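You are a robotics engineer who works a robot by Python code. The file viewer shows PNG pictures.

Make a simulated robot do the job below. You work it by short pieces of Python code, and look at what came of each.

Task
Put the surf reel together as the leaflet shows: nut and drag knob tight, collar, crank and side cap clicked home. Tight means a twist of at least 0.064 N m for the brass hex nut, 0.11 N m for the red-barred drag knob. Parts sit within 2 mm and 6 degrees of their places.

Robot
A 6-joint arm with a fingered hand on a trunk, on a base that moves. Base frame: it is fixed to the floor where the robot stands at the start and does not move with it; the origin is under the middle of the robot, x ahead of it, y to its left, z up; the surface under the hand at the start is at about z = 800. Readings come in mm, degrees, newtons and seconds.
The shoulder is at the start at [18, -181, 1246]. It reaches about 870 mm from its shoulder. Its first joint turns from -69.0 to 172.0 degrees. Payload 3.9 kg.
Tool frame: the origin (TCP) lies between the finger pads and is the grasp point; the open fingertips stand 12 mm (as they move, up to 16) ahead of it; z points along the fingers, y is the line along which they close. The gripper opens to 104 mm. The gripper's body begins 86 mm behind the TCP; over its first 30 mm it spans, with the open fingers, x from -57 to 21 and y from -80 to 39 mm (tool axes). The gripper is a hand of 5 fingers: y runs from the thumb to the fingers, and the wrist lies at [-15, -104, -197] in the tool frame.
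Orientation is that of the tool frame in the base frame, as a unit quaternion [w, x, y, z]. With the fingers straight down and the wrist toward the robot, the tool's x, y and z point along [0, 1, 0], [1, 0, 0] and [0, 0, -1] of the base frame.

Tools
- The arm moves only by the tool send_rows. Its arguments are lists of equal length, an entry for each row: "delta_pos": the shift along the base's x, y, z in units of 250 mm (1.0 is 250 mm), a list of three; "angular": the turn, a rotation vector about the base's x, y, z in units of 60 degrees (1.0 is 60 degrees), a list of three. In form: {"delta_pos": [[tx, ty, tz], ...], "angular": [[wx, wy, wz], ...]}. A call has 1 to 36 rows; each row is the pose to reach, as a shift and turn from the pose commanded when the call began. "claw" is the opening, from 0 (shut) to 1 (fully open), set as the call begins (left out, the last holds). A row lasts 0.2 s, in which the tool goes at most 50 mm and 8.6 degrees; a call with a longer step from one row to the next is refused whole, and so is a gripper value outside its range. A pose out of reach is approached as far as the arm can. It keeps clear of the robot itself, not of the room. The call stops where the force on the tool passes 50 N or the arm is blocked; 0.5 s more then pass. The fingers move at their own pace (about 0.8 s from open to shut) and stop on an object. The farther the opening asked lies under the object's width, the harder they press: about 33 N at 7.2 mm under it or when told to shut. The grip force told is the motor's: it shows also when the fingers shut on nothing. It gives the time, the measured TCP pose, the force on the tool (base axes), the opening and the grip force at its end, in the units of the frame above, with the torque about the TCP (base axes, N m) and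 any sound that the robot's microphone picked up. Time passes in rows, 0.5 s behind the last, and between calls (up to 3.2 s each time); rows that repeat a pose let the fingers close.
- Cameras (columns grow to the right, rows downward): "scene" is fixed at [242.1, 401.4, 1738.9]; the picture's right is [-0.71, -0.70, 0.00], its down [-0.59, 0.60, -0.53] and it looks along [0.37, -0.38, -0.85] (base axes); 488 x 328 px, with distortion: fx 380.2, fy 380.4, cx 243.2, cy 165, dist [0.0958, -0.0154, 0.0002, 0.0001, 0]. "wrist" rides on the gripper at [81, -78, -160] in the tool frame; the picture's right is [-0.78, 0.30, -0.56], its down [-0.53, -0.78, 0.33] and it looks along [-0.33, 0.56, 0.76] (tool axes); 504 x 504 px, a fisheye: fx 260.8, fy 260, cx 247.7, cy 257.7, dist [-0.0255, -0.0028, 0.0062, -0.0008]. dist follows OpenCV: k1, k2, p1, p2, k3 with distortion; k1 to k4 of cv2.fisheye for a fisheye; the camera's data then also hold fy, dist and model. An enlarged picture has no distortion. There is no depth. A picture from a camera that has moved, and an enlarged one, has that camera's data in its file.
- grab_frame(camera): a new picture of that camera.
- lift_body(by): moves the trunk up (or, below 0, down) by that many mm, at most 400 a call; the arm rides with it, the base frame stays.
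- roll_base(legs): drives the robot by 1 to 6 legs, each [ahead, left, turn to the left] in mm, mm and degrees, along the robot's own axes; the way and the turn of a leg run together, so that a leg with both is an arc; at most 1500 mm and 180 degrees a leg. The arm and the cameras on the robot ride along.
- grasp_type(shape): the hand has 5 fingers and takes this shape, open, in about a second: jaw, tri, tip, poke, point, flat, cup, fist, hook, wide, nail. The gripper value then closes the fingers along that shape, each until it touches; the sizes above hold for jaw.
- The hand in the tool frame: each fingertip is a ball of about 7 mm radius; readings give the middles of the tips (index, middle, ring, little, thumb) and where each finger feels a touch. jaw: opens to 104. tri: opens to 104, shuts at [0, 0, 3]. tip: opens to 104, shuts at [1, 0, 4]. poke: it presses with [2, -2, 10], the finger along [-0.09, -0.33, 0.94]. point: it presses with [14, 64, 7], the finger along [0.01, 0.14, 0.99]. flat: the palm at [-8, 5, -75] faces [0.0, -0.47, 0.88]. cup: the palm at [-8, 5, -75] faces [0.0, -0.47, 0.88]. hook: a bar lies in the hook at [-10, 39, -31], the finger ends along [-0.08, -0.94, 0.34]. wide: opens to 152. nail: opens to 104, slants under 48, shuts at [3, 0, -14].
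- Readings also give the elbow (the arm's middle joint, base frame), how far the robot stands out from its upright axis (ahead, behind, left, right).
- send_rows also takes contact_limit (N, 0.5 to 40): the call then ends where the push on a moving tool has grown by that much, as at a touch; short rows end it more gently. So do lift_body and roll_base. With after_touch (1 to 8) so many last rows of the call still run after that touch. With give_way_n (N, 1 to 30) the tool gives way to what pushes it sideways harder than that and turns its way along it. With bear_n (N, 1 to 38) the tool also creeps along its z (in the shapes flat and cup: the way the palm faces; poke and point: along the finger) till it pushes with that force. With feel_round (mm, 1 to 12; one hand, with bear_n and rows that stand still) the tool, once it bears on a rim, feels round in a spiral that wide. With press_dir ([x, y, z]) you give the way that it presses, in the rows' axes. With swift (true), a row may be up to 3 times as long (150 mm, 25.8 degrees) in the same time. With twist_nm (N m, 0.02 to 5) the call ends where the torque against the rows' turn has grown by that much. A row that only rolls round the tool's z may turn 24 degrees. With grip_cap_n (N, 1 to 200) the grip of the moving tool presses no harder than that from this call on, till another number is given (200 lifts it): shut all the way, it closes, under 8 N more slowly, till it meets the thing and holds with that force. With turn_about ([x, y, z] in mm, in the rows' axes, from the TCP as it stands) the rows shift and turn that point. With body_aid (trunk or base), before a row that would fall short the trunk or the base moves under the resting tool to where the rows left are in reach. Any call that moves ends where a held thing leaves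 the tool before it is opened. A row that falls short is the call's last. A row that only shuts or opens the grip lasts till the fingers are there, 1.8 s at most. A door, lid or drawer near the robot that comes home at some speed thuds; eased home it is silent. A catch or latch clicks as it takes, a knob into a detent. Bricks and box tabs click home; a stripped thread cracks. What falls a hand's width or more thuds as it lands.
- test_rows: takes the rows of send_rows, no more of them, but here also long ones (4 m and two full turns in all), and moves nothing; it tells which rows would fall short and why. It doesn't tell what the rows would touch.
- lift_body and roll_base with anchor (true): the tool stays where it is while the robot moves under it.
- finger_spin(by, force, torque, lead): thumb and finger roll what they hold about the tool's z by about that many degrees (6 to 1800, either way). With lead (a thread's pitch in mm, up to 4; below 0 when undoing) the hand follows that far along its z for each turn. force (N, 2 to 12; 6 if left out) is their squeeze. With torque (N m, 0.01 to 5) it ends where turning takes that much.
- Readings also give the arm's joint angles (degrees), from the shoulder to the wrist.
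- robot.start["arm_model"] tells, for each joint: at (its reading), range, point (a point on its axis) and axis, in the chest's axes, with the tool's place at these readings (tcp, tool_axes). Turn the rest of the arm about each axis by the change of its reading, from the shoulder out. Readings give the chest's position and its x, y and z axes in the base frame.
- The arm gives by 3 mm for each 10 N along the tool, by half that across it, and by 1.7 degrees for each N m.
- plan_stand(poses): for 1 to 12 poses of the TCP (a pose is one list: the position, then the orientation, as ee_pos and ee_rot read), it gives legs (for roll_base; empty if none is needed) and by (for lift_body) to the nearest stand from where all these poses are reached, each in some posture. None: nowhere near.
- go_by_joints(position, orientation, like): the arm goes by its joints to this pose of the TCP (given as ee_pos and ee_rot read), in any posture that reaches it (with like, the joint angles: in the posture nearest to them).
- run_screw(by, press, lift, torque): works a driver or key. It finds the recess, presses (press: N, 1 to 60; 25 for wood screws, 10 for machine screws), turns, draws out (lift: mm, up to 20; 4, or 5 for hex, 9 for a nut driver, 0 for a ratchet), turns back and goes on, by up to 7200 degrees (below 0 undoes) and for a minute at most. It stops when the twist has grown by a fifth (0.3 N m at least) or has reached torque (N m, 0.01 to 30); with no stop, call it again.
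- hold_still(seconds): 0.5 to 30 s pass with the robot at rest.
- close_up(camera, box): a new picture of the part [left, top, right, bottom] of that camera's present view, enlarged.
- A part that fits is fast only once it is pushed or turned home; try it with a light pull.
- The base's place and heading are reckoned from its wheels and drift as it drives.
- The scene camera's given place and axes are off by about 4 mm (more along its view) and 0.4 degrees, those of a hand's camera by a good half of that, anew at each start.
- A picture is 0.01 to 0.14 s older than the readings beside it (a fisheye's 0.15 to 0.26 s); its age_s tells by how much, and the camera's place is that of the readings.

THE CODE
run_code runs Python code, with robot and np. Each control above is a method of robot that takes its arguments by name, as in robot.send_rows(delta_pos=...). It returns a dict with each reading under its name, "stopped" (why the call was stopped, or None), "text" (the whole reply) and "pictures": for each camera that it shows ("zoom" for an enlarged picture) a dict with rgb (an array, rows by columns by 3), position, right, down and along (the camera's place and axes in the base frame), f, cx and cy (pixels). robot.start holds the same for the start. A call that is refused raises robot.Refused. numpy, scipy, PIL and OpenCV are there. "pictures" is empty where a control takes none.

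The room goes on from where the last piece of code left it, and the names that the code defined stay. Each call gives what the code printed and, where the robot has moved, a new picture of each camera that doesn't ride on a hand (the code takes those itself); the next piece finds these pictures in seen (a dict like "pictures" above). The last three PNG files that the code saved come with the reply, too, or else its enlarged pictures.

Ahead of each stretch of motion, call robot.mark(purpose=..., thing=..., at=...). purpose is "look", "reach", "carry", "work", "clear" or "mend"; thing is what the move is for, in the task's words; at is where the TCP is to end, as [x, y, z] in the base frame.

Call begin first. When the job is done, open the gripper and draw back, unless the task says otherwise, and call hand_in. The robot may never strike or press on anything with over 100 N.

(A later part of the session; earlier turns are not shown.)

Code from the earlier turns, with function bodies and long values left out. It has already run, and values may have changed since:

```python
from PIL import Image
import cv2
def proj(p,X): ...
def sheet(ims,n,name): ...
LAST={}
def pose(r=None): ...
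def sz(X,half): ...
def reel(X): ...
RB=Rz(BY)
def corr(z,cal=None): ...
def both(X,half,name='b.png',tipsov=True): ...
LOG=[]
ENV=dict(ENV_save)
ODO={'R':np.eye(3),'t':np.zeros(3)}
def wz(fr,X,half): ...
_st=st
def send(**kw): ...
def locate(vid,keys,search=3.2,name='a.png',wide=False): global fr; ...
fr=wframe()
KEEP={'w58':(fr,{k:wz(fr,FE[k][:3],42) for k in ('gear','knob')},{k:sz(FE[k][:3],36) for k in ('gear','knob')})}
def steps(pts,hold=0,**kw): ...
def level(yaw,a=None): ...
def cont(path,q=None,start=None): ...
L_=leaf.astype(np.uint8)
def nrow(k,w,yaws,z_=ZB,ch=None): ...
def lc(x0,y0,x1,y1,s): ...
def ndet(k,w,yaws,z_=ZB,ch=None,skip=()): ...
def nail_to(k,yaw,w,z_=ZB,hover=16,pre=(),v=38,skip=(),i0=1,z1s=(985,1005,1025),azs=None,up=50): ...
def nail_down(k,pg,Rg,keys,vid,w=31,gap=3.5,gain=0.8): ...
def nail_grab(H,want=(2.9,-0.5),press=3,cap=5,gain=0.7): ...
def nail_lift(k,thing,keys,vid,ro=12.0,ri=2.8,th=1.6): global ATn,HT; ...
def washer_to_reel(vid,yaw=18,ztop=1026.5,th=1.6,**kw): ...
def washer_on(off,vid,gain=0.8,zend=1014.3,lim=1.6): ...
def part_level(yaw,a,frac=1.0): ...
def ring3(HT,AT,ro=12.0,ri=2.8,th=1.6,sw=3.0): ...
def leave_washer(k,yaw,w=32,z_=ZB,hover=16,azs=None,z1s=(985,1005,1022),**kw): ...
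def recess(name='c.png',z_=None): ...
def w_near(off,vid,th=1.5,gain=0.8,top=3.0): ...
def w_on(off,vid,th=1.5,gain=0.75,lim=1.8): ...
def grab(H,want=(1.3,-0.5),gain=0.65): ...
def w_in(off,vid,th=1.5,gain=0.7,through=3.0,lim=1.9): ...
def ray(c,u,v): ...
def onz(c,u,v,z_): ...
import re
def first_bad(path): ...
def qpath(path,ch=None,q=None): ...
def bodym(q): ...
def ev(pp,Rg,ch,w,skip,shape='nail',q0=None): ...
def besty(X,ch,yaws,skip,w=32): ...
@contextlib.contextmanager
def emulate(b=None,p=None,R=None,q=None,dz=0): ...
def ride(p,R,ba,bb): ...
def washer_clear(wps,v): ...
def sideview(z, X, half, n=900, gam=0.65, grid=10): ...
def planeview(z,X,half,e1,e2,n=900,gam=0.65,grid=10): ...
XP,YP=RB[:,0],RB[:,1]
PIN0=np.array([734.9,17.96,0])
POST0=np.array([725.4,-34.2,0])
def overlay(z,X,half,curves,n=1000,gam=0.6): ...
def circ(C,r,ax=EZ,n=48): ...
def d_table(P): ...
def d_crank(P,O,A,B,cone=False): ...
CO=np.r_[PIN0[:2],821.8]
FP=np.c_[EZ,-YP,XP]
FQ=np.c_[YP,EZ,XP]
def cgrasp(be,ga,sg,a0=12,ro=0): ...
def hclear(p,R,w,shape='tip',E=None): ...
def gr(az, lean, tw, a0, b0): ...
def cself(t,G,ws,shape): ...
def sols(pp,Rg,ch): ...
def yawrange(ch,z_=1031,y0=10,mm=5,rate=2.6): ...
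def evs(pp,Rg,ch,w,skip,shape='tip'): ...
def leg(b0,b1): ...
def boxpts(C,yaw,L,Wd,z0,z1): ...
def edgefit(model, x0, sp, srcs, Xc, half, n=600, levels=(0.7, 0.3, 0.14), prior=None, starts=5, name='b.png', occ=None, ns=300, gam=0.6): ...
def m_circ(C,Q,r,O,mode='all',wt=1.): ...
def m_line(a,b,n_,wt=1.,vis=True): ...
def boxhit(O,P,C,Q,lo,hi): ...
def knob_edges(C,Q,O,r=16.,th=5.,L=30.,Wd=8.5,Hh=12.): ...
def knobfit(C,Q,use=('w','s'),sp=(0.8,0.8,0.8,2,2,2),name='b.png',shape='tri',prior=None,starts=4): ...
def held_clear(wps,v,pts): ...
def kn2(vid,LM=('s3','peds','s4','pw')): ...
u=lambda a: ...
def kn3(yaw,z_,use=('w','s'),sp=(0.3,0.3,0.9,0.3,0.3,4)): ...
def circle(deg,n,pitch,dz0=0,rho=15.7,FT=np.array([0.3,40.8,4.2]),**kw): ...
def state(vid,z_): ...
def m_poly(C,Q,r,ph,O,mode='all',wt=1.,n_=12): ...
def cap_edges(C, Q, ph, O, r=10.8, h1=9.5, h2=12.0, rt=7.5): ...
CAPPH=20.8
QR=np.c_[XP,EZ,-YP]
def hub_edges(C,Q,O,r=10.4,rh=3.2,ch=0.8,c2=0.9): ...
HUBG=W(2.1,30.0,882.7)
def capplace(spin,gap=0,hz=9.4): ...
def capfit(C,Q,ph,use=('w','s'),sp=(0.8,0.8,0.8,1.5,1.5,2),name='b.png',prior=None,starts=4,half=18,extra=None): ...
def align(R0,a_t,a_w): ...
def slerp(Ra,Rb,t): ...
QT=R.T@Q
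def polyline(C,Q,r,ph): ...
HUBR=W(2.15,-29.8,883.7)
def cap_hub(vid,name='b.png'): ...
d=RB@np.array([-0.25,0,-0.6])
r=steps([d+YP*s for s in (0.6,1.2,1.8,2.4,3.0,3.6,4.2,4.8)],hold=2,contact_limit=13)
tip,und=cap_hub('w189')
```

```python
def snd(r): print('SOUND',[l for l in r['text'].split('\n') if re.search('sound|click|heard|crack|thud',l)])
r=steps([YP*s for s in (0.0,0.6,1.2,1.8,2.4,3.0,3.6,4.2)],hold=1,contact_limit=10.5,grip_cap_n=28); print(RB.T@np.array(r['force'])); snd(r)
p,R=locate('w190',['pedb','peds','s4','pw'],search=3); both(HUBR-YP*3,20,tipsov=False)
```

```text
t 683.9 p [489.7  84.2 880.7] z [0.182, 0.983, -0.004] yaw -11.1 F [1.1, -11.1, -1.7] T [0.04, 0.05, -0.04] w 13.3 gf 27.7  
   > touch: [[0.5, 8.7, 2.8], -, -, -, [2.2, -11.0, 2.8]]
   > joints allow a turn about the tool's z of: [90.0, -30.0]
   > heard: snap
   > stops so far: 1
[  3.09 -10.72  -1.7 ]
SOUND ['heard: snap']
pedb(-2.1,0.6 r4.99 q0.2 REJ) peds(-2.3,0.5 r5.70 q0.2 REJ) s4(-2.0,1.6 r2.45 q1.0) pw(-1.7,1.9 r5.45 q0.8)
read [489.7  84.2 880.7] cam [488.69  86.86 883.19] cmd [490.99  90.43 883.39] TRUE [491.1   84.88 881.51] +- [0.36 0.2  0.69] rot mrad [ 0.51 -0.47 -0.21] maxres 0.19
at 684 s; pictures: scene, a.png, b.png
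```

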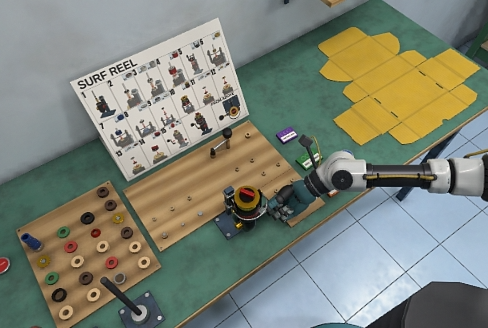

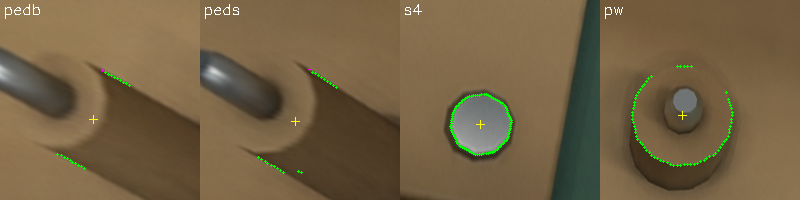

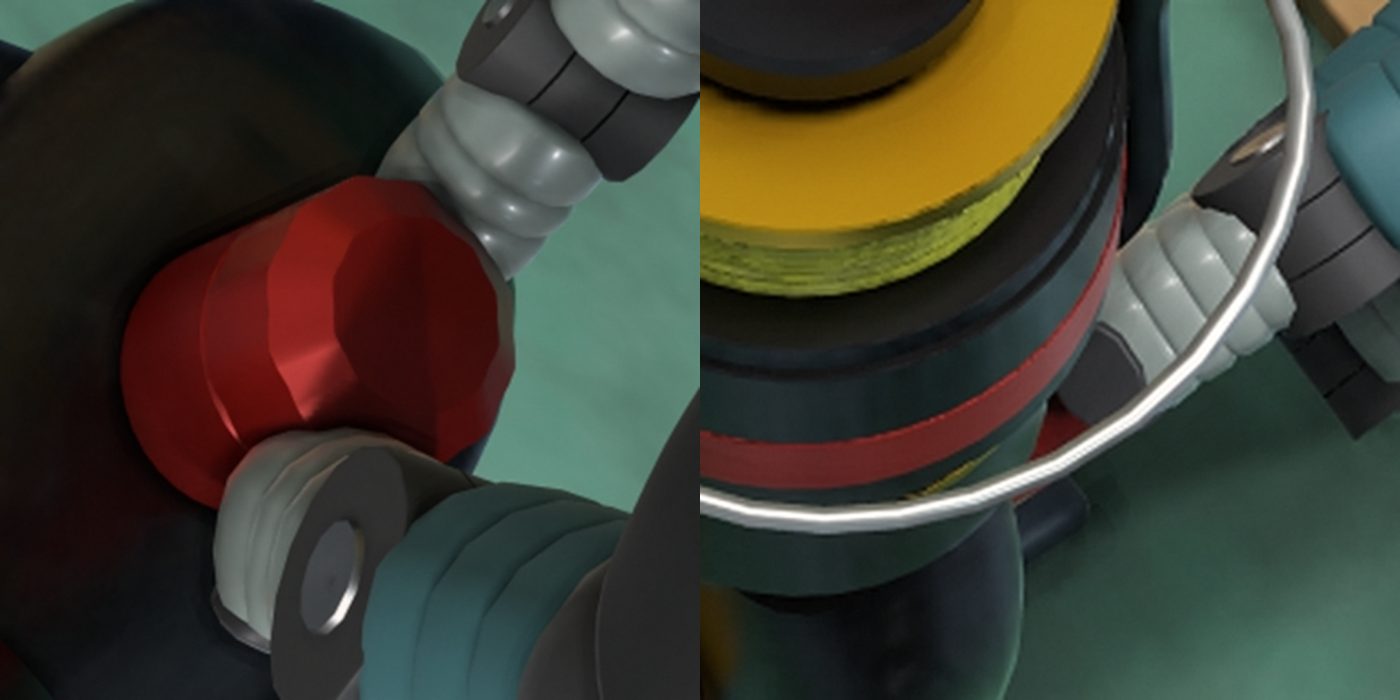

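```python
d=RB@np.array([0.4,0,-0.2])
r=steps([d*0.5-YP*1.5,d-YP*2.8,d-YP*3.6],hold=3); print(RB.T@np.array(r['mean force'])); snd(r)
```

```text
t 685.2 p [489.9  83.9 880.7] z [0.178, 0.984, -0.002] yaw -10.5 F [-0.2, -7.2, -0.9] T [0.06, 0.05, 0.0] w 13.4 gf 28.1  
   > mean force: [0.23, -7.31, -0.76]
   > touch: [[0.6, 8.8, 2.6], -, -, -, [1.4, -10.3, 2.4]]
   > joints allow a turn about the tool's z of: [90.0, -30.0]
   > stops so far: 1
[ 1.55 -7.15 -0.76]
SOUND []
at 685 s; pictures: scene
```

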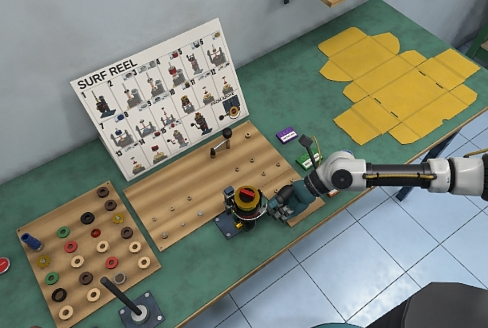

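```python
import inspect
print(LAST['text'])
p_press=pose()[0].copy()
robot.mark(purpose='work',thing='side cap (light test pull)',at=(p_press-YP*4).round(1).tolist())
r=steps([-YP*0.8,-YP*1.6,-YP*2.2],hold=3)
F=np.array(r['force']) if 'force' in r else None
print(r.keys()); snd(r)
print(r['text'])
```

```text
time: 685.2
ee_pos: [489.9, 82.9, 880.7]
ee_rot: [-0.682, 0.705, 0.06, 0.184]
force: [-0.2, -7.2, -0.9]
mean force: [0.23, -7.31, -0.76]
torque: [0.06, 0.05, 0.0]
gripper_width: 13.4
grasp_force: 28.1
shape: tip
fingertips: [[0.8, 12.8, 2.9], [-8.0, -1.6, -59.3], [-25.2, -4.8, -64.9], [-36.6, -5.7, -69.7], [1.4, -15.1, 3.6]]
touch: [[0.6, 8.8, 2.6], -, -, -, [1.4, -10.3, 2.4]]
joint angles: [-19.7, 40.7, 0.0, 100.6, 81.7, -34.4, 101.1]
elbow: [142.6, -214.2, 1101.9]
joints allow a turn about the tool's z of: [90.0, -30.0]
trunk travel left (down, up): [-452.0, 6.0]
robot x, y, heading: [-15.4, 152.5, 30.0]
stands out: [425.0, 316.0, 284.0, 488.0]
chest position: [-44.6, 129.4, 1348.5]
chest axes: [[0.8652, 0.5015, 0.0007], [-0.5015, 0.8652, 0.0047], [0.0017, -0.0044, 1.0]]
stops so far: 1
t 686.5 p [490.   83.7 880.9] z [0.182, 0.983, -0.001] yaw -10.6 F [0.6, -3.9, -1.8] T [-0.02, 0.07, 0.0] w 13.7 gf 27.9  
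   > mean force: [0.32, -4.38, -1.76]
   > touch: [[1.0, 9.3, 3.6], -, -, -, [1.6, -11.0, 2.9]]
   > joints allow a turn about the tool's z of: [90.0, -30.0]
   > stops so far: 1
dict_keys(['stopped', 'text', 'time', 'ee_pos', 'ee_rot', 'force', 'mean force', 'torque', 'gripper_width', 'grasp_force', 'shape', 'fingertips', 'touch', 'joint angles', 'elbow', "joints allow a turn about the tool's z of", 'trunk travel left (down, up)', 'robot x, y, heading', 'stands out', 'chest position', 'chest axes', 'stops so far', 'pictures'])
SOUND []
time: 686.5
ee_pos: [490.0, 82.7, 880.9]
ee_rot: [-0.682, 0.705, 0.058, 0.185]
force: [0.6, -3.9, -1.8]
mean force: [0.32, -4.38, -1.76]
torque: [-0.02, 0.07, 0.0]
gripper_width: 13.7
grasp_force: 27.9
shape: tip
fingertips: [[0.8, 12.8, 2.9], [-8.0, -1.6, -59.3], [-25.2, -4.8, -64.9], [-36.6, -5.7, -69.7], [1.4, -15.1, 3.6]]
touch: [[1.0, 9.3, 3.6], -, -, -, [1.6, -11.0, 2.9]]
joint angles: [-19.7, 40.9, 0.0, 100.6, 82.1, -34.4, 100.9]
elbow: [139.4, -220.3, 1101.1]
joints allow a turn about the tool's z of: [90.0, -30.0]
trunk travel left (down, up): [-452.0, 6.0]
robot x, y, heading: [-15.4, 152.4, 30.0]
stands out: [425.0, 316.0, 284.0, 488.0]
chest position: [-44.8, 129.0, 1348.4]
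chest axes: [[0.8652, 0.5014, 0.0004], [-0.5014, 0.8652, 0.0042], [0.0018, -0.0039, 1.0]]
stops so far: 1
at 687 s; pictures: scene
```

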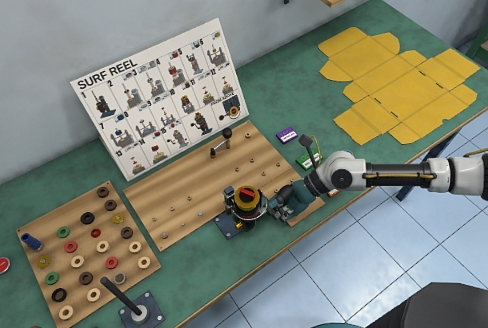

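```python
r=steps([-YP*1.2,-YP*2.4,-YP*3.4,-YP*4.0],hold=3); snd(r)
print(np.array(r['mean force'])@YP, pose()[0]-p_press)
```

```text
t 688.3 p [493.   80.4 881.9] z [0.179, 0.984, -0.004] yaw -11.0 F [2.5, -1.0, -1.7] T [0.02, -0.02, -0.04] w 13.1 gf 27.9  
   > mean force: [2.3, 0.07, -0.98]
   > touch: [[0.3, 9.0, 2.5], -, -, -, [-3.0, -11.1, 2.5]]
   > joints allow a turn about the tool's z of: [90.0, -30.0]
   > heard: pop
   > stops so far: 1
SOUND ['heard: pop']
0.4840440370332249 [ 3.1 -3.5  1.2]
at 688 s; pictures: scene
```

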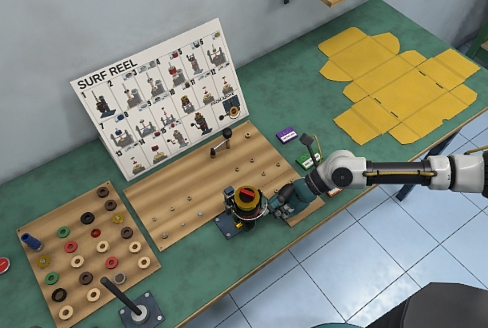

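```python
p,R=locate('w191',['pedb','peds','s4','pw'],search=3)
S=robot.grab_frame(camera='scene')['pictures']['scene']
both(HUBR-YP*5,28,'b.png')
```

```text
pedb(-1.1,2.2 r4.92 q0.7) peds(-1.3,2.2 r5.46 q0.5) s4(-2.4,1.0 r2.45 q1.0) pw(-2.2,1.4 r5.45 q0.8)
read [493.   80.4 881.9] cam [489.92  82.08 882.8 ] cmd [489.61  80.72 883.19] TRUE [492.09  80.61 882.  ] +- [0.15 0.19 0.35] rot mrad [ 0.79 -0.26  1.86] maxres 0.31
at 688 s; pictures: a.png, b.png
```

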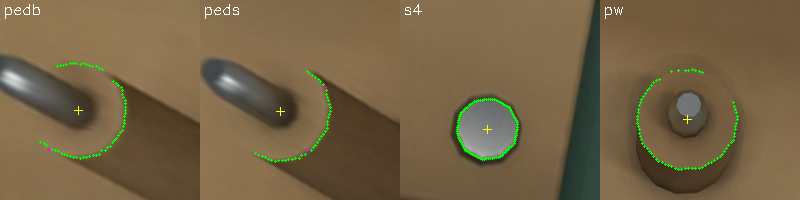

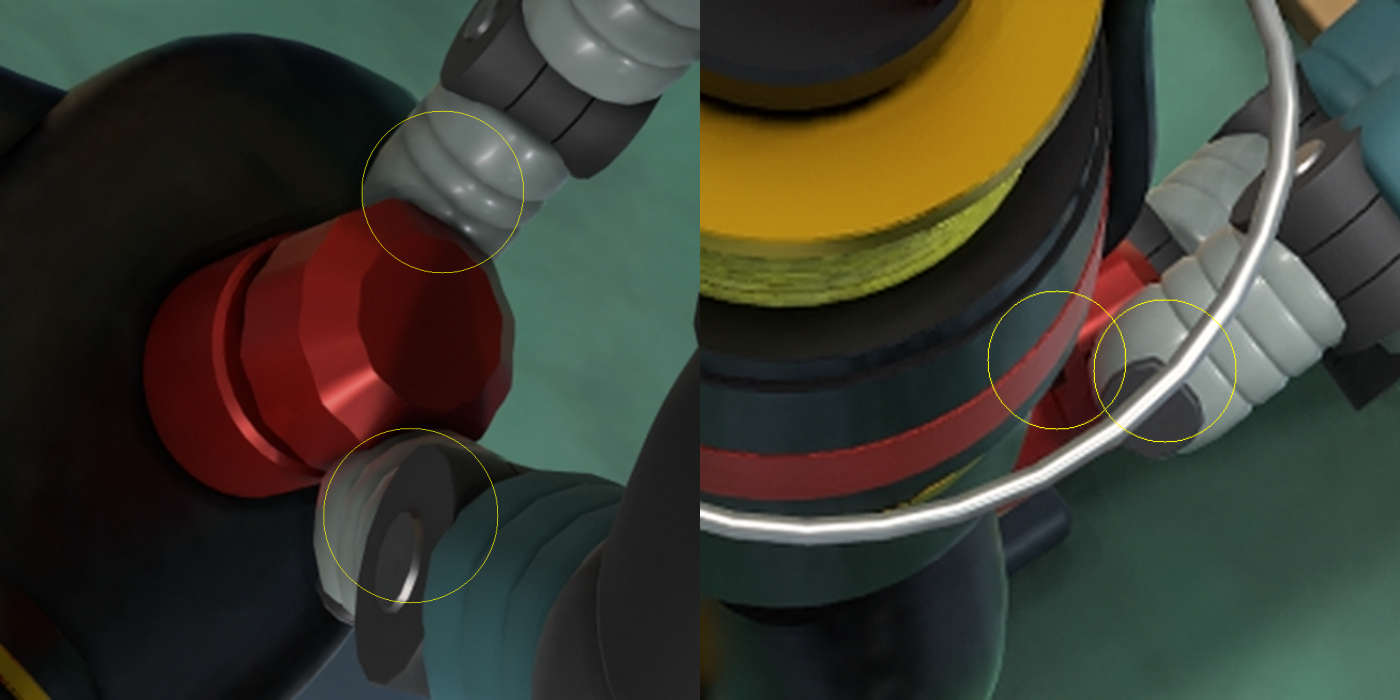

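```python
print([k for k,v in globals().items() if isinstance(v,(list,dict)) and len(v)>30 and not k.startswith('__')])
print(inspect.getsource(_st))
p,R=pose()
Q0=np.stack([QR[:,0],QR[:,1],QR[:,2]],1)
print(QR, RB.T@(R@QT))
C,Q=capfit(HUBR-YP*2.0,R@QT,CAPPH,use=('w',),sp=(0.8,0.8,0.8,2,2,8),prior=lambda x:4*((reel(x[:3])-reel(HUBR))[0]**2+(reel(x[:3])-reel(HUBR))[2]**2),name='b.png',starts=6)
print(reel(C)-reel(HUBR),RB.T@Q[:,2])
```

```text
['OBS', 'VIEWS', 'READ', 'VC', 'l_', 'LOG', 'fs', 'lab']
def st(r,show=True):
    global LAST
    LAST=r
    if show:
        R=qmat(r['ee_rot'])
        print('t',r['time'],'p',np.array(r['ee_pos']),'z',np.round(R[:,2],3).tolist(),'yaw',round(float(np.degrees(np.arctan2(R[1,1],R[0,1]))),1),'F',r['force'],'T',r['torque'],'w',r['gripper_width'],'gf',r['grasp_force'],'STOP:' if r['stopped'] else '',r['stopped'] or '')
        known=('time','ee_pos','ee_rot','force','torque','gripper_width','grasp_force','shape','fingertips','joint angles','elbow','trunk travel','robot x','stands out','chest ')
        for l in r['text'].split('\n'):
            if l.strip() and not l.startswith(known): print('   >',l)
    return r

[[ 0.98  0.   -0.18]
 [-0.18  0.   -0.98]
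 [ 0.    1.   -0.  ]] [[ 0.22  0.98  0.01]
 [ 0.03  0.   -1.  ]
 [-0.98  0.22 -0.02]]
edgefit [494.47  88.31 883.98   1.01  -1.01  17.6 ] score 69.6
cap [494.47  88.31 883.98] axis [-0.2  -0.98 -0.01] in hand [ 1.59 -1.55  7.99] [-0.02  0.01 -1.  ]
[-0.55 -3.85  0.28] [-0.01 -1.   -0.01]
at 688 s; pictures: b.png
```

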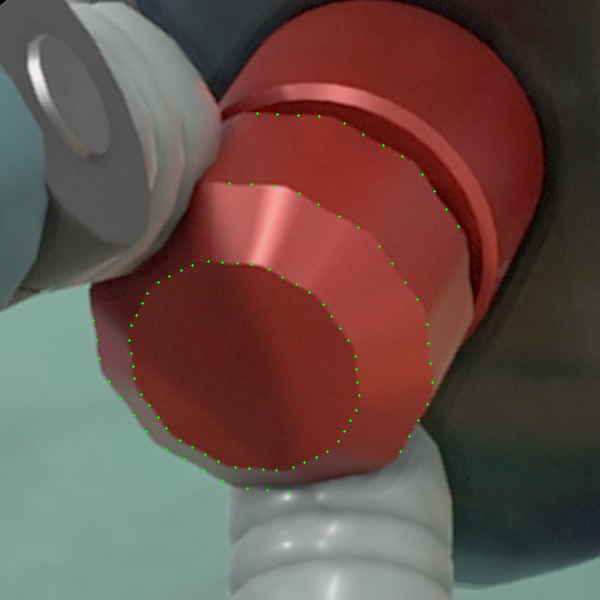

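```python
print(type(LOG),len(LOG)); print(LOG[0] if isinstance(LOG,list) else list(LOG.items())[:2])
print(LOG[-1] if isinstance(LOG,list) else '')
```

```text
<class 'list'> 33
(1, array([637.8, 130.1, 821.3]), array([637.8, 130.1, 821.3]), array([ 1.1,  1.7, -2.6]))
(7, array([755.1 , 108.2 , 967.52]), array([754.9, 108.4, 970. ]), array([-20.96, -34.17, 131.61]))
at 688 s; pictures: none, as the robot has not moved
```

```python
p0=pose()[0].copy()
robot.mark(purpose='mend',thing='side cap (press home again)',at=(p0+YP*4).round(1).tolist())
pts=[YP*k+XP*min(0.6,0.2*k) for k in (0.8,1.8,2.8,3.7,4.5,5.2,5.9,6.6,7.3,8.0,8.7,9.4,10.0)]
r=steps(pts,hold=0,contact_limit=13,claw=0.0,grip_cap_n=20); snd(r)
print(np.array(r['force'])@YP, reel(pose()[0])-reel(HUBR), r['fingertips'][0], r['fingertips'][4])
```

```text
t 691.1 p [489.9  85.6 882.7] z [0.182, 0.983, -0.004] yaw -11.1 F [-1.4, -11.0, -1.6] T [0.01, -0.02, 0.0] w 14.1 gf 19.6  
   > touch: [[2.3, 9.5, 3.3], -, -, -, [0.8, -10.6, 2.7]]
   > joints allow a turn about the tool's z of: [90.0, -30.0]
   > heard: snap
   > stops so far: 1
SOUND ['heard: snap']
-11.072012982298029 [-4.56 -7.33 -1.  ] [1.0, 11.5, 3.2] [-0.4, -15.2, 3.6]
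at 691 s; pictures: scene
```

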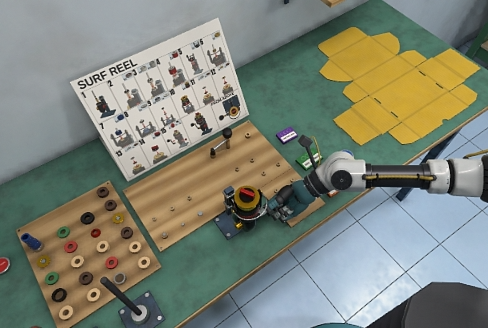

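```python
p0=pose()[0].copy()
robot.mark(purpose='work',thing='side cap (light test pull)',at=(p0-YP*2).round(1).tolist())
r=steps([-YP*0.7,-YP*1.6,-YP*2.4,-YP*3.0],hold=2,claw=0.0,grip_cap_n=1.0); snd(r)
print(np.array(r['mean force'])@YP, reel(pose()[0])-reel(HUBR), r['fingertips'][0], r['fingertips'][4])
```

```text
t 692.8 p [489.3  88.4 881.3] z [0.179, 0.984, -0.001] yaw -10.5 F [-2.8, -1.1, 0.5] T [-0.01, -0.06, 0.01] w 15.0 gf 0.9  
   > mean force: [-1.82, -2.19, 0.3]
   > touch: [[1.7, 9.7, 3.3], -, -, -, [0.5, -10.5, 2.8]]
   > joints allow a turn about the tool's z of: [90.0, -30.0]
   > stops so far: 1
SOUND []
-2.4825663654373344 [-5.65 -4.69 -2.4 ] [0.5, 14.0, 3.6] [-0.3, -16.5, 3.1]
at 693 s; pictures: scene
```

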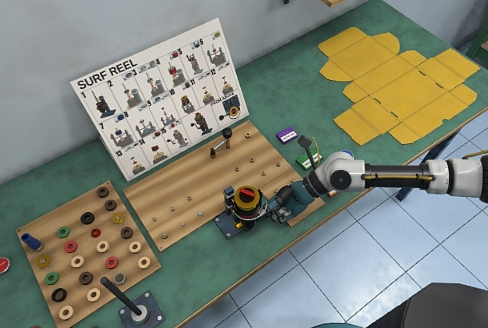

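```python
r=send(delta_pos=[[0,0,0]]*6,angular=[[0,0,0]]*6,bear_n=1.2,press_dir=(ODO['R'].T@(-YP)).tolist()); snd(r)
print(np.array(r['mean force'])@YP,np.array(r['force'])@YP, reel(pose()[0])-reel(HUBR), r['fingertips'][0], r['fingertips'][4])
p,R=locate('w192',['pedb','peds','s4','pw'],search=3)
S=robot.grab_frame(camera='scene')['pictures']['scene']
both(HUBR-YP*5,28,'b.png')
```

```text
t 694.1 p [490.6  84.8 882. ] z [0.18, 0.984, -0.001] yaw -10.5 F [-0.4, 1.5, -0.2] T [0.0, -0.06, 0.0] w 13.5 gf 1.0  
   > mean force: [-1.53, 0.54, 0.38]
   > touch: [[1.9, 9.7, 4.2], -, -, -, [0.6, -10.4, 3.4]]
   > joints allow a turn about the tool's z of: [90.0, -30.0]
   > stops so far: 1
SOUND []
0.25493430200587164 1.4031495481198548 [-3.73 -7.99 -1.7 ] [0.5, 14.0, 3.6] [-0.8, -17.8, 3.1]
pedb(-2.4,0.4 r4.97 q0.7) peds(-2.4,0.6 r5.56 q0.5) s4(-3.1,0.9 r2.44 q1.0) pw(-3.0,1.2 r5.41 q0.8)
read [490.6  84.8 882. ] cam [489.1   87.02 881.65] cmd [490.6  84.8 882. ] TRUE [491.69  85.72 881.54] +- [0.15 0.2  0.34] rot mrad [ 0.79 -0.56  2.23] maxres 0.32
at 694 s; pictures: scene, a.png, b.png
```

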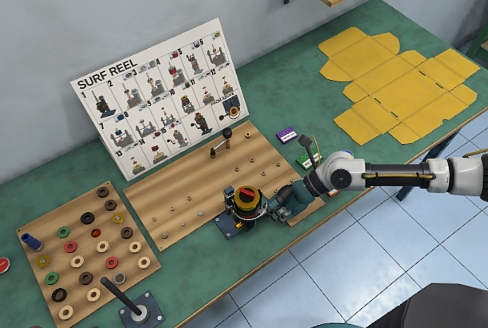

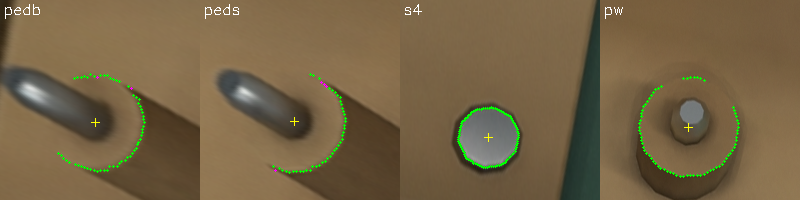

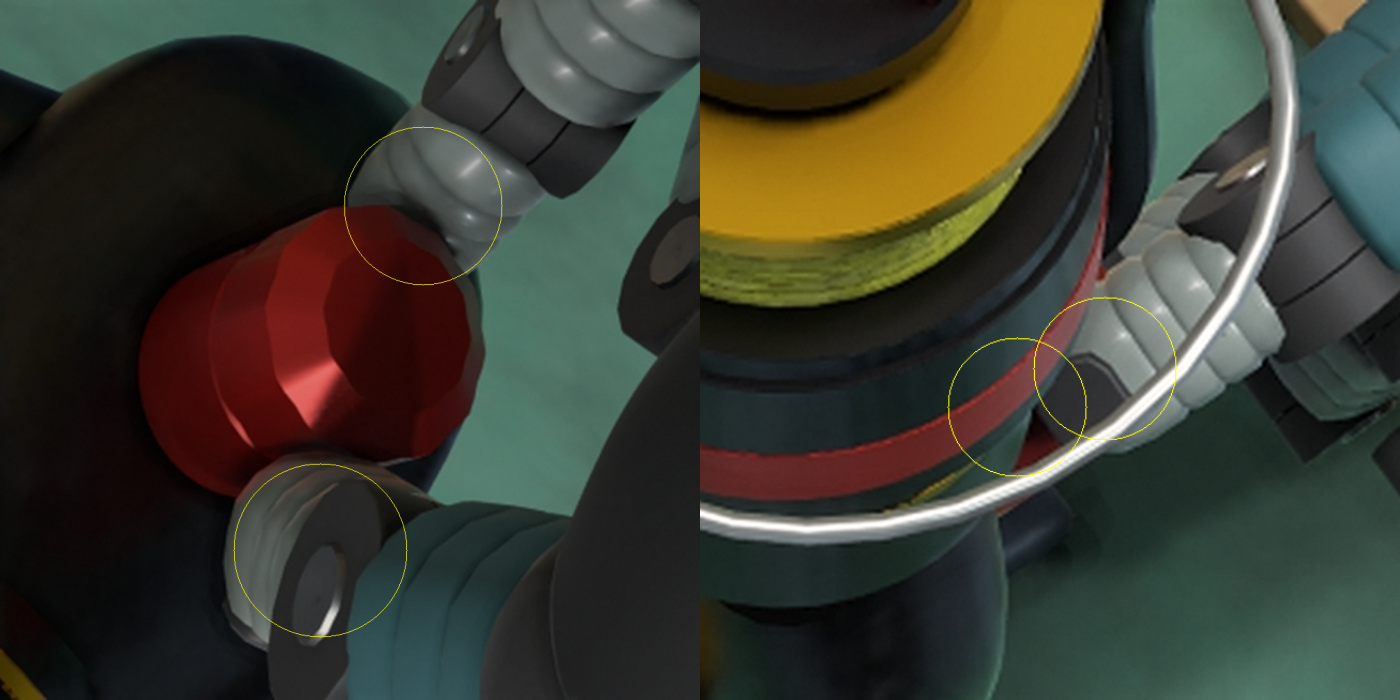

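```python
print(FP,FQ,CO,HUBG,PIN0,POST0); print(ENV.keys()); print(L_.shape)
Image.fromarray(L_).resize((1800,int(L_.shape[0]*1800/L_.shape[1]))).save('a.png')
```

```text
[[ 0.   -0.18  0.98]
 [ 0.   -0.98 -0.18]
 [ 1.   -0.    0.  ]] [[ 0.18  0.    0.98]
 [ 0.98  0.   -0.18]
 [ 0.    1.    0.  ]] [734.9   17.96 821.8 ] [506.45 150.82 882.7 ] [734.9   17.96   0.  ] [725.4 -34.2   0. ]
dict_keys(['board', 'post', 'stem', 'body', 'hubs', 'shaft', 'leaflet', 'crank', 'rod', 'stack', 'rotor_on', 'stackrod', 'ped_gear', 'ped2', 'ped_white', 's4', 'pedb', 'peds', 'pedr', 'spool_on', 'pedA', 'pedB', 'pedC', 'knob_on', 'capsock'])
(1560, 2400, 3)
at 694 s; pictures: a.png
```

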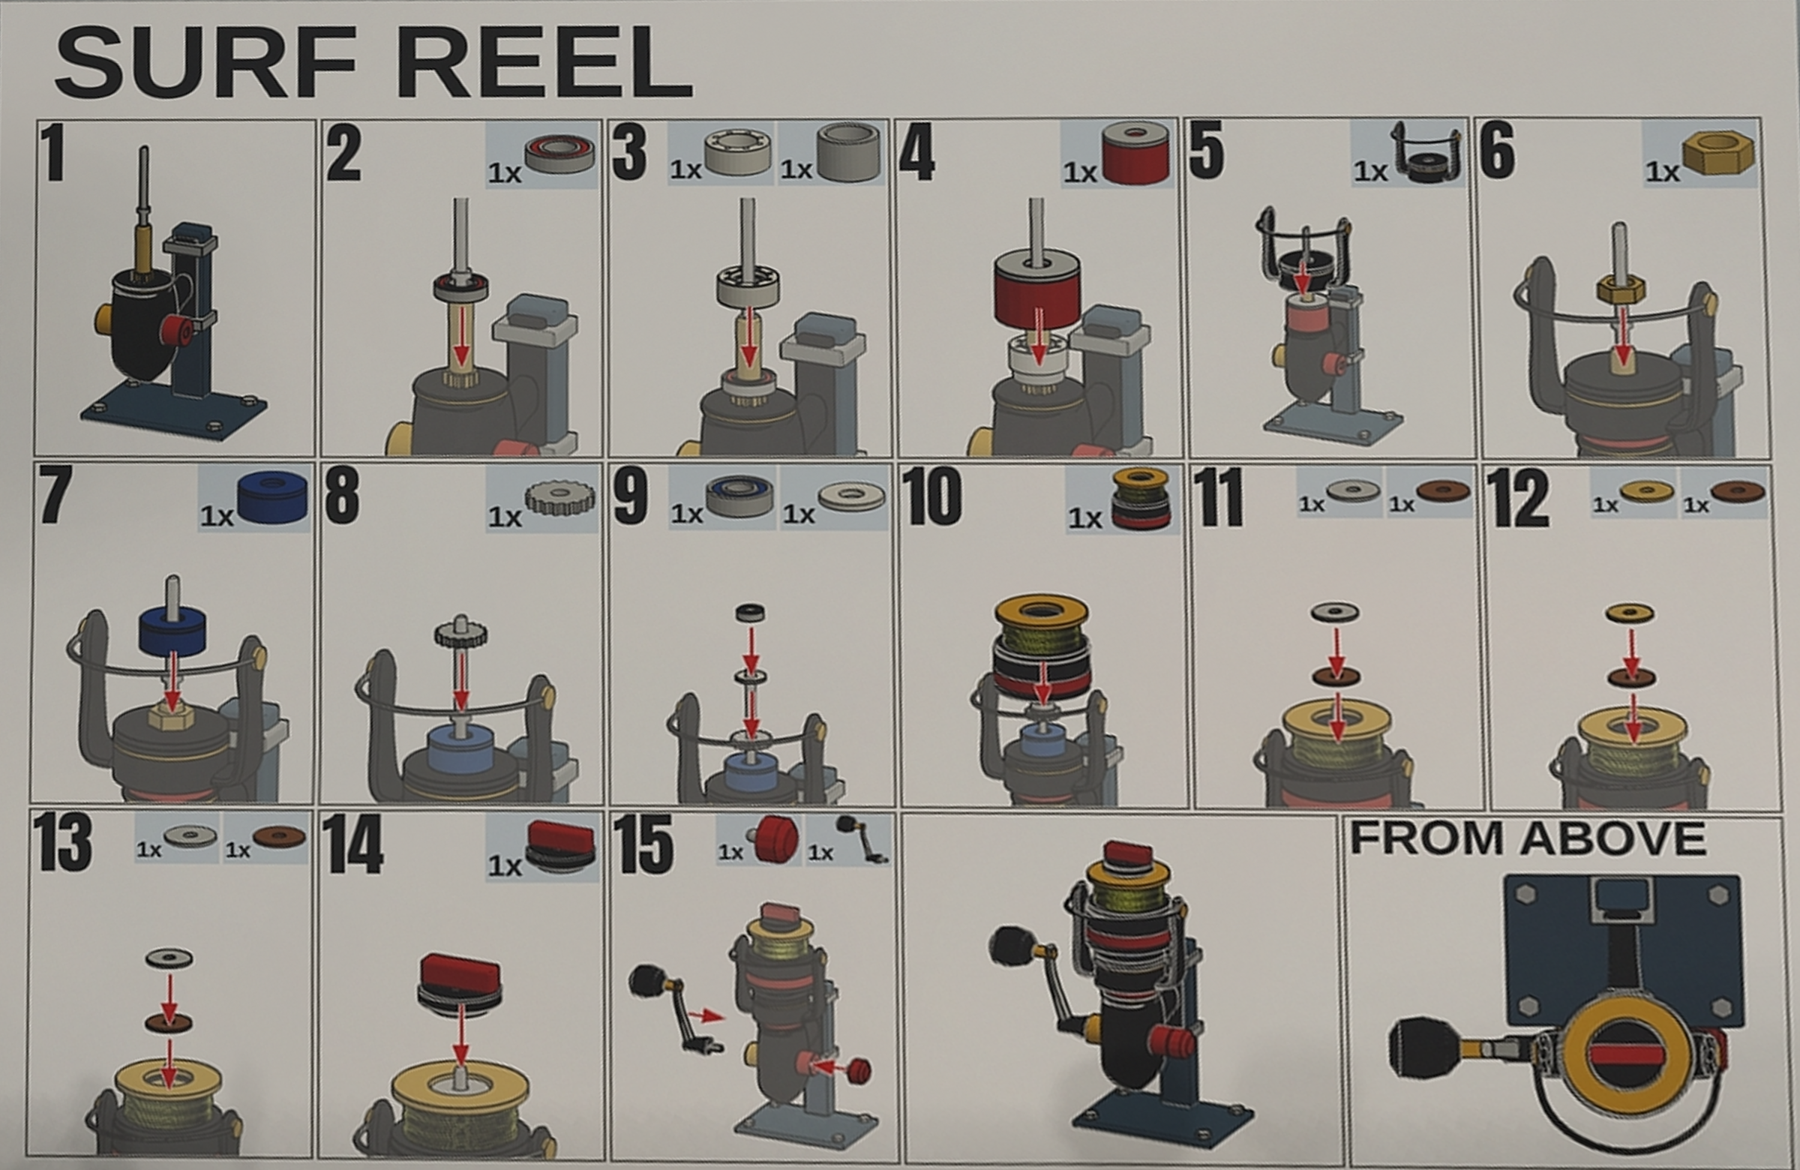

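```python
ims=[]
for k,i in (('w161',1),('w162',1),('w162',2),('w185',1)):
    d=KEEP[k][i]; print(k,i,list(d.keys()))
    for kk in ('crank','cone','hubg'):
        if kk in d:
            im=np.asarray(d[kk]['rgb']).astype(np.uint8); im=(255*(im/255.)**0.6).astype(np.uint8); s=600/max(im.shape[:2]); ims.append(cv2.resize(im,None,fx=s,fy=s,interpolation=cv2.INTER_CUBIC))
sheet(ims,3,'a.png')
sheet([lc(960,830,1280,1155,2.2),lc(1370,960,1620,1130,2.8),lc(610,930,790,1090,3.8)],3,'b.png')
```

```text
w161 1 ['crank', 'cone', 'cap', 'knob']
w162 1 ['crank', 'cone', 'cap', 'knob', 'hubr']
w162 2 ['crank', 'cone', 'cap', 'knob', 'hubg']
w185 1 ['crank', 'cone', 'top', 'reel', 'hubr']
at 694 s; pictures: a.png
```

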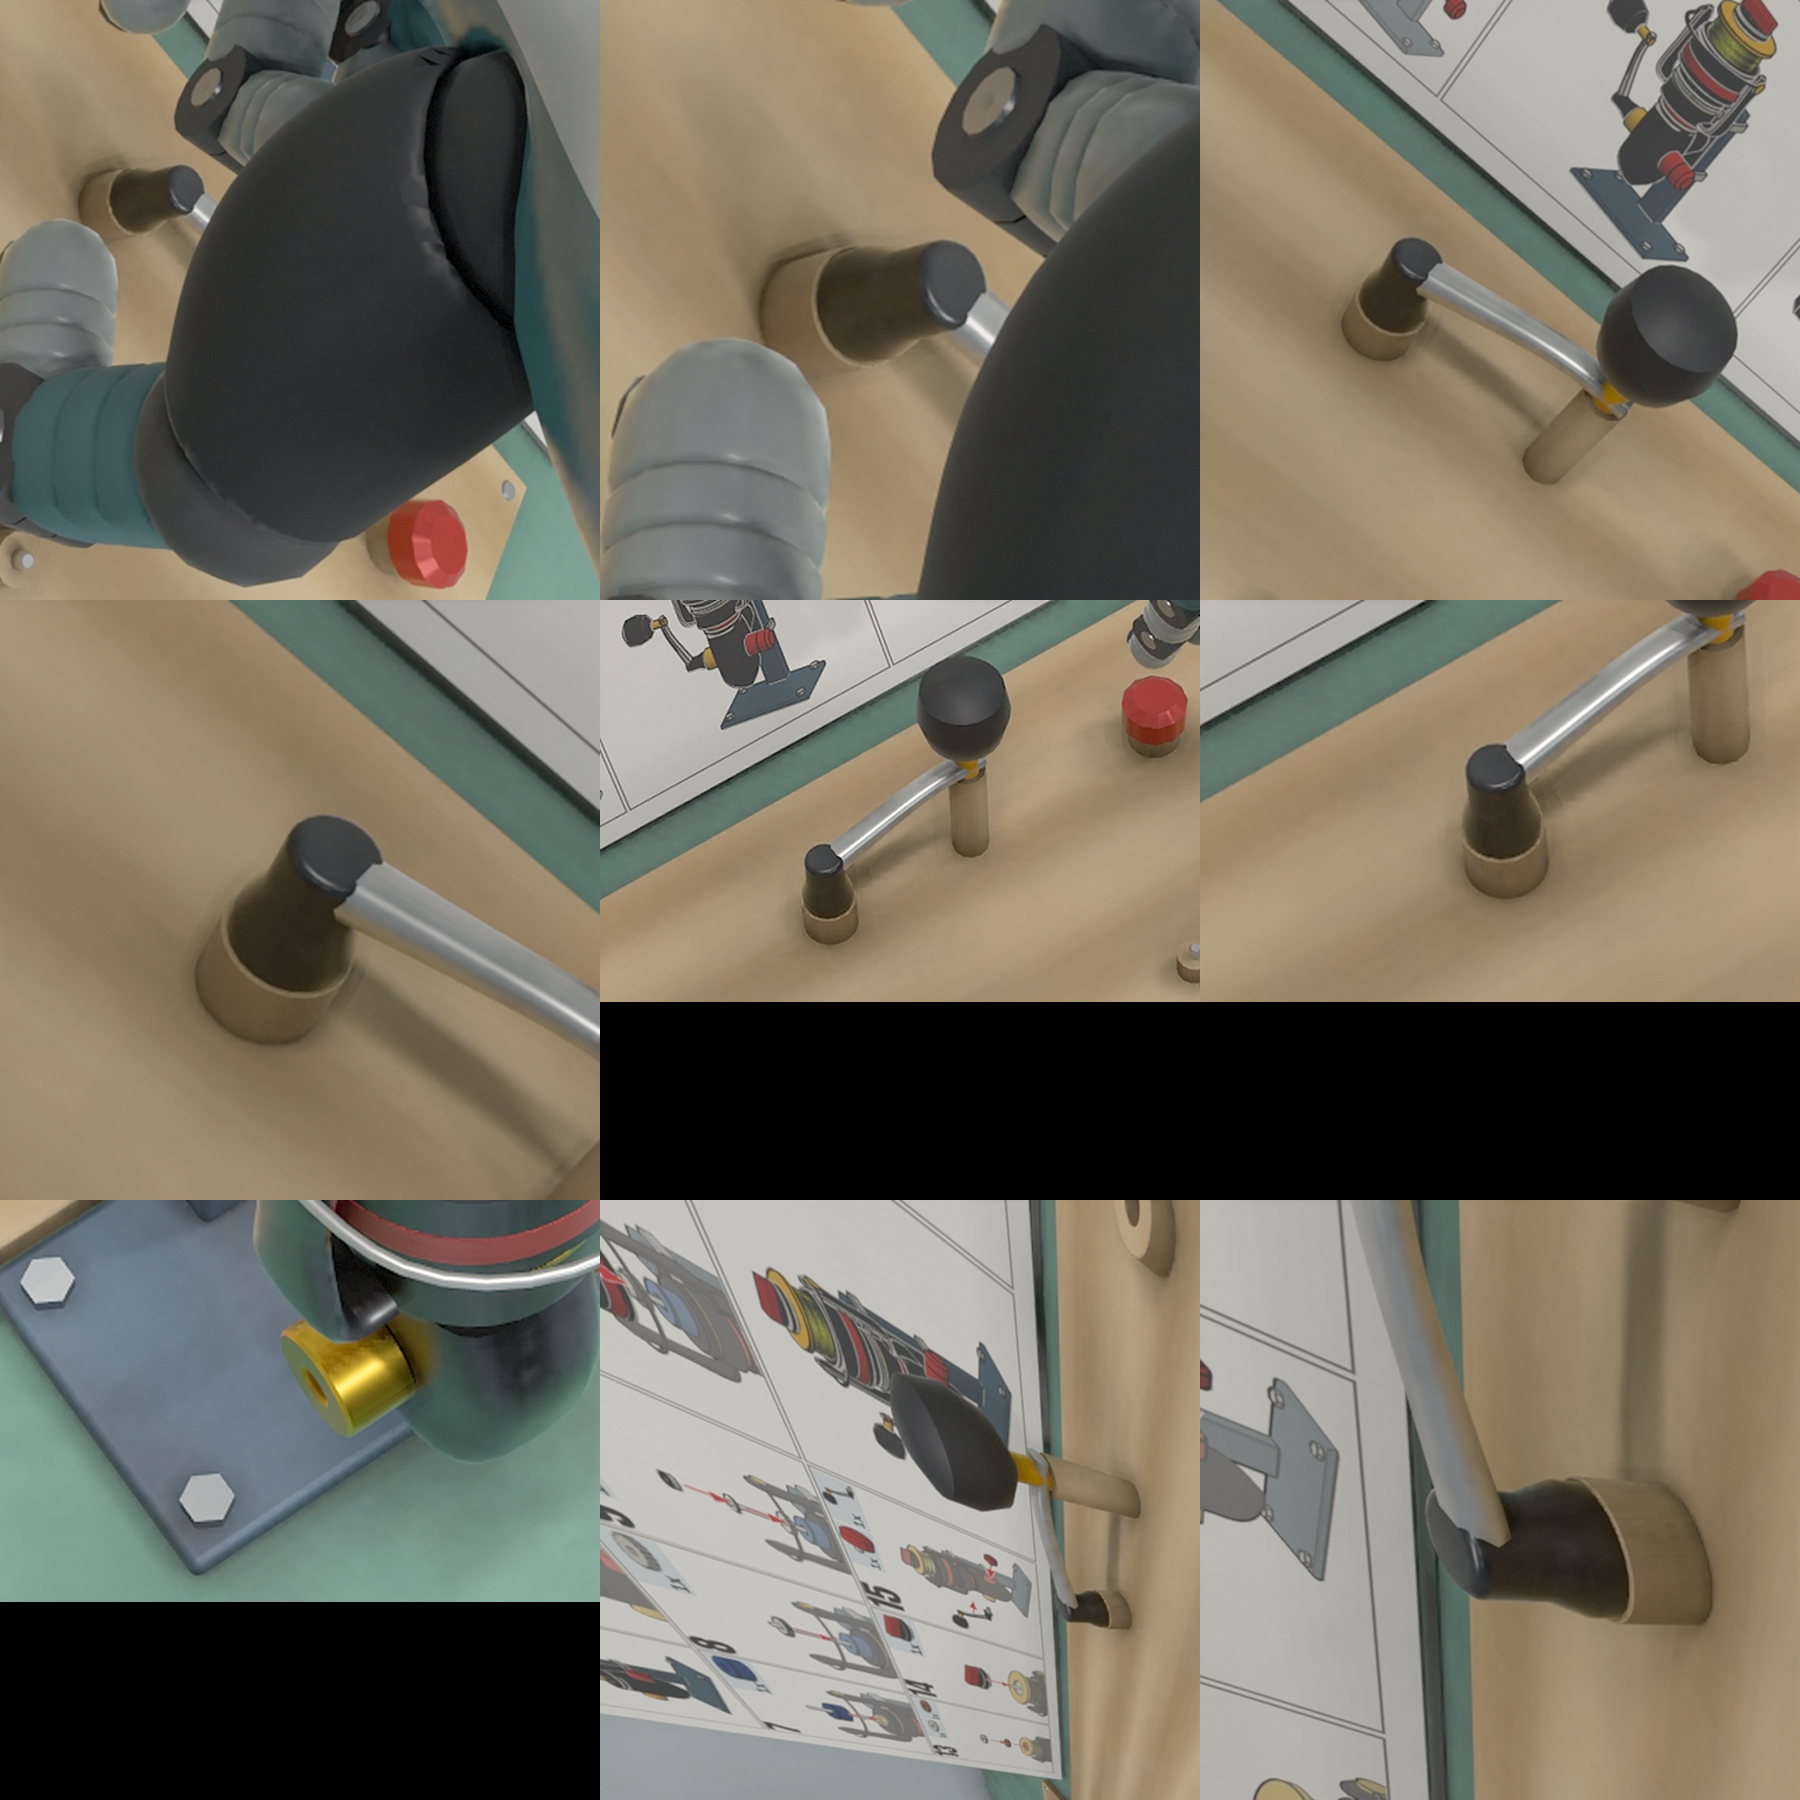

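```python
CK=lambda a,b,c=0:CO+FP@np.array([a,b,c],float)
print(proj(corr(fr),CK(30,30)), corr(fr)['position'])
Z192=dict(w_crank=wz(fr,CK(30,30),60),w_knob=wz(fr,CK(52,53),28),w_cone=wz(fr,CK(8,3),24),s_crank=sz(CK(30,30),60),s_knob=sz(CK(52,53),28),s_cone=sz(CK(8,3),24),s_hub=sz(HUBG,24))
ims=[]
for k,z in Z192.items():
    im=np.asarray(z['rgb']).astype(np.uint8); im=(255*(im/255.)**0.6).astype(np.uint8); s=600/max(im.shape[:2]); ims.append(cv2.resize(im,None,fx=s,fy=s,interpolation=cv2.INTER_CUBIC))
sheet(ims[:6],3,'a.png')
sheet([lc(1380,990,1560,1110,3.6),lc(615,945,745,1075,3.4)],2,'c.png')
```

```text
[[112.6   36.85]] [513.13 -79.35 980.14]
at 694 s; pictures: a.png, c.png
```

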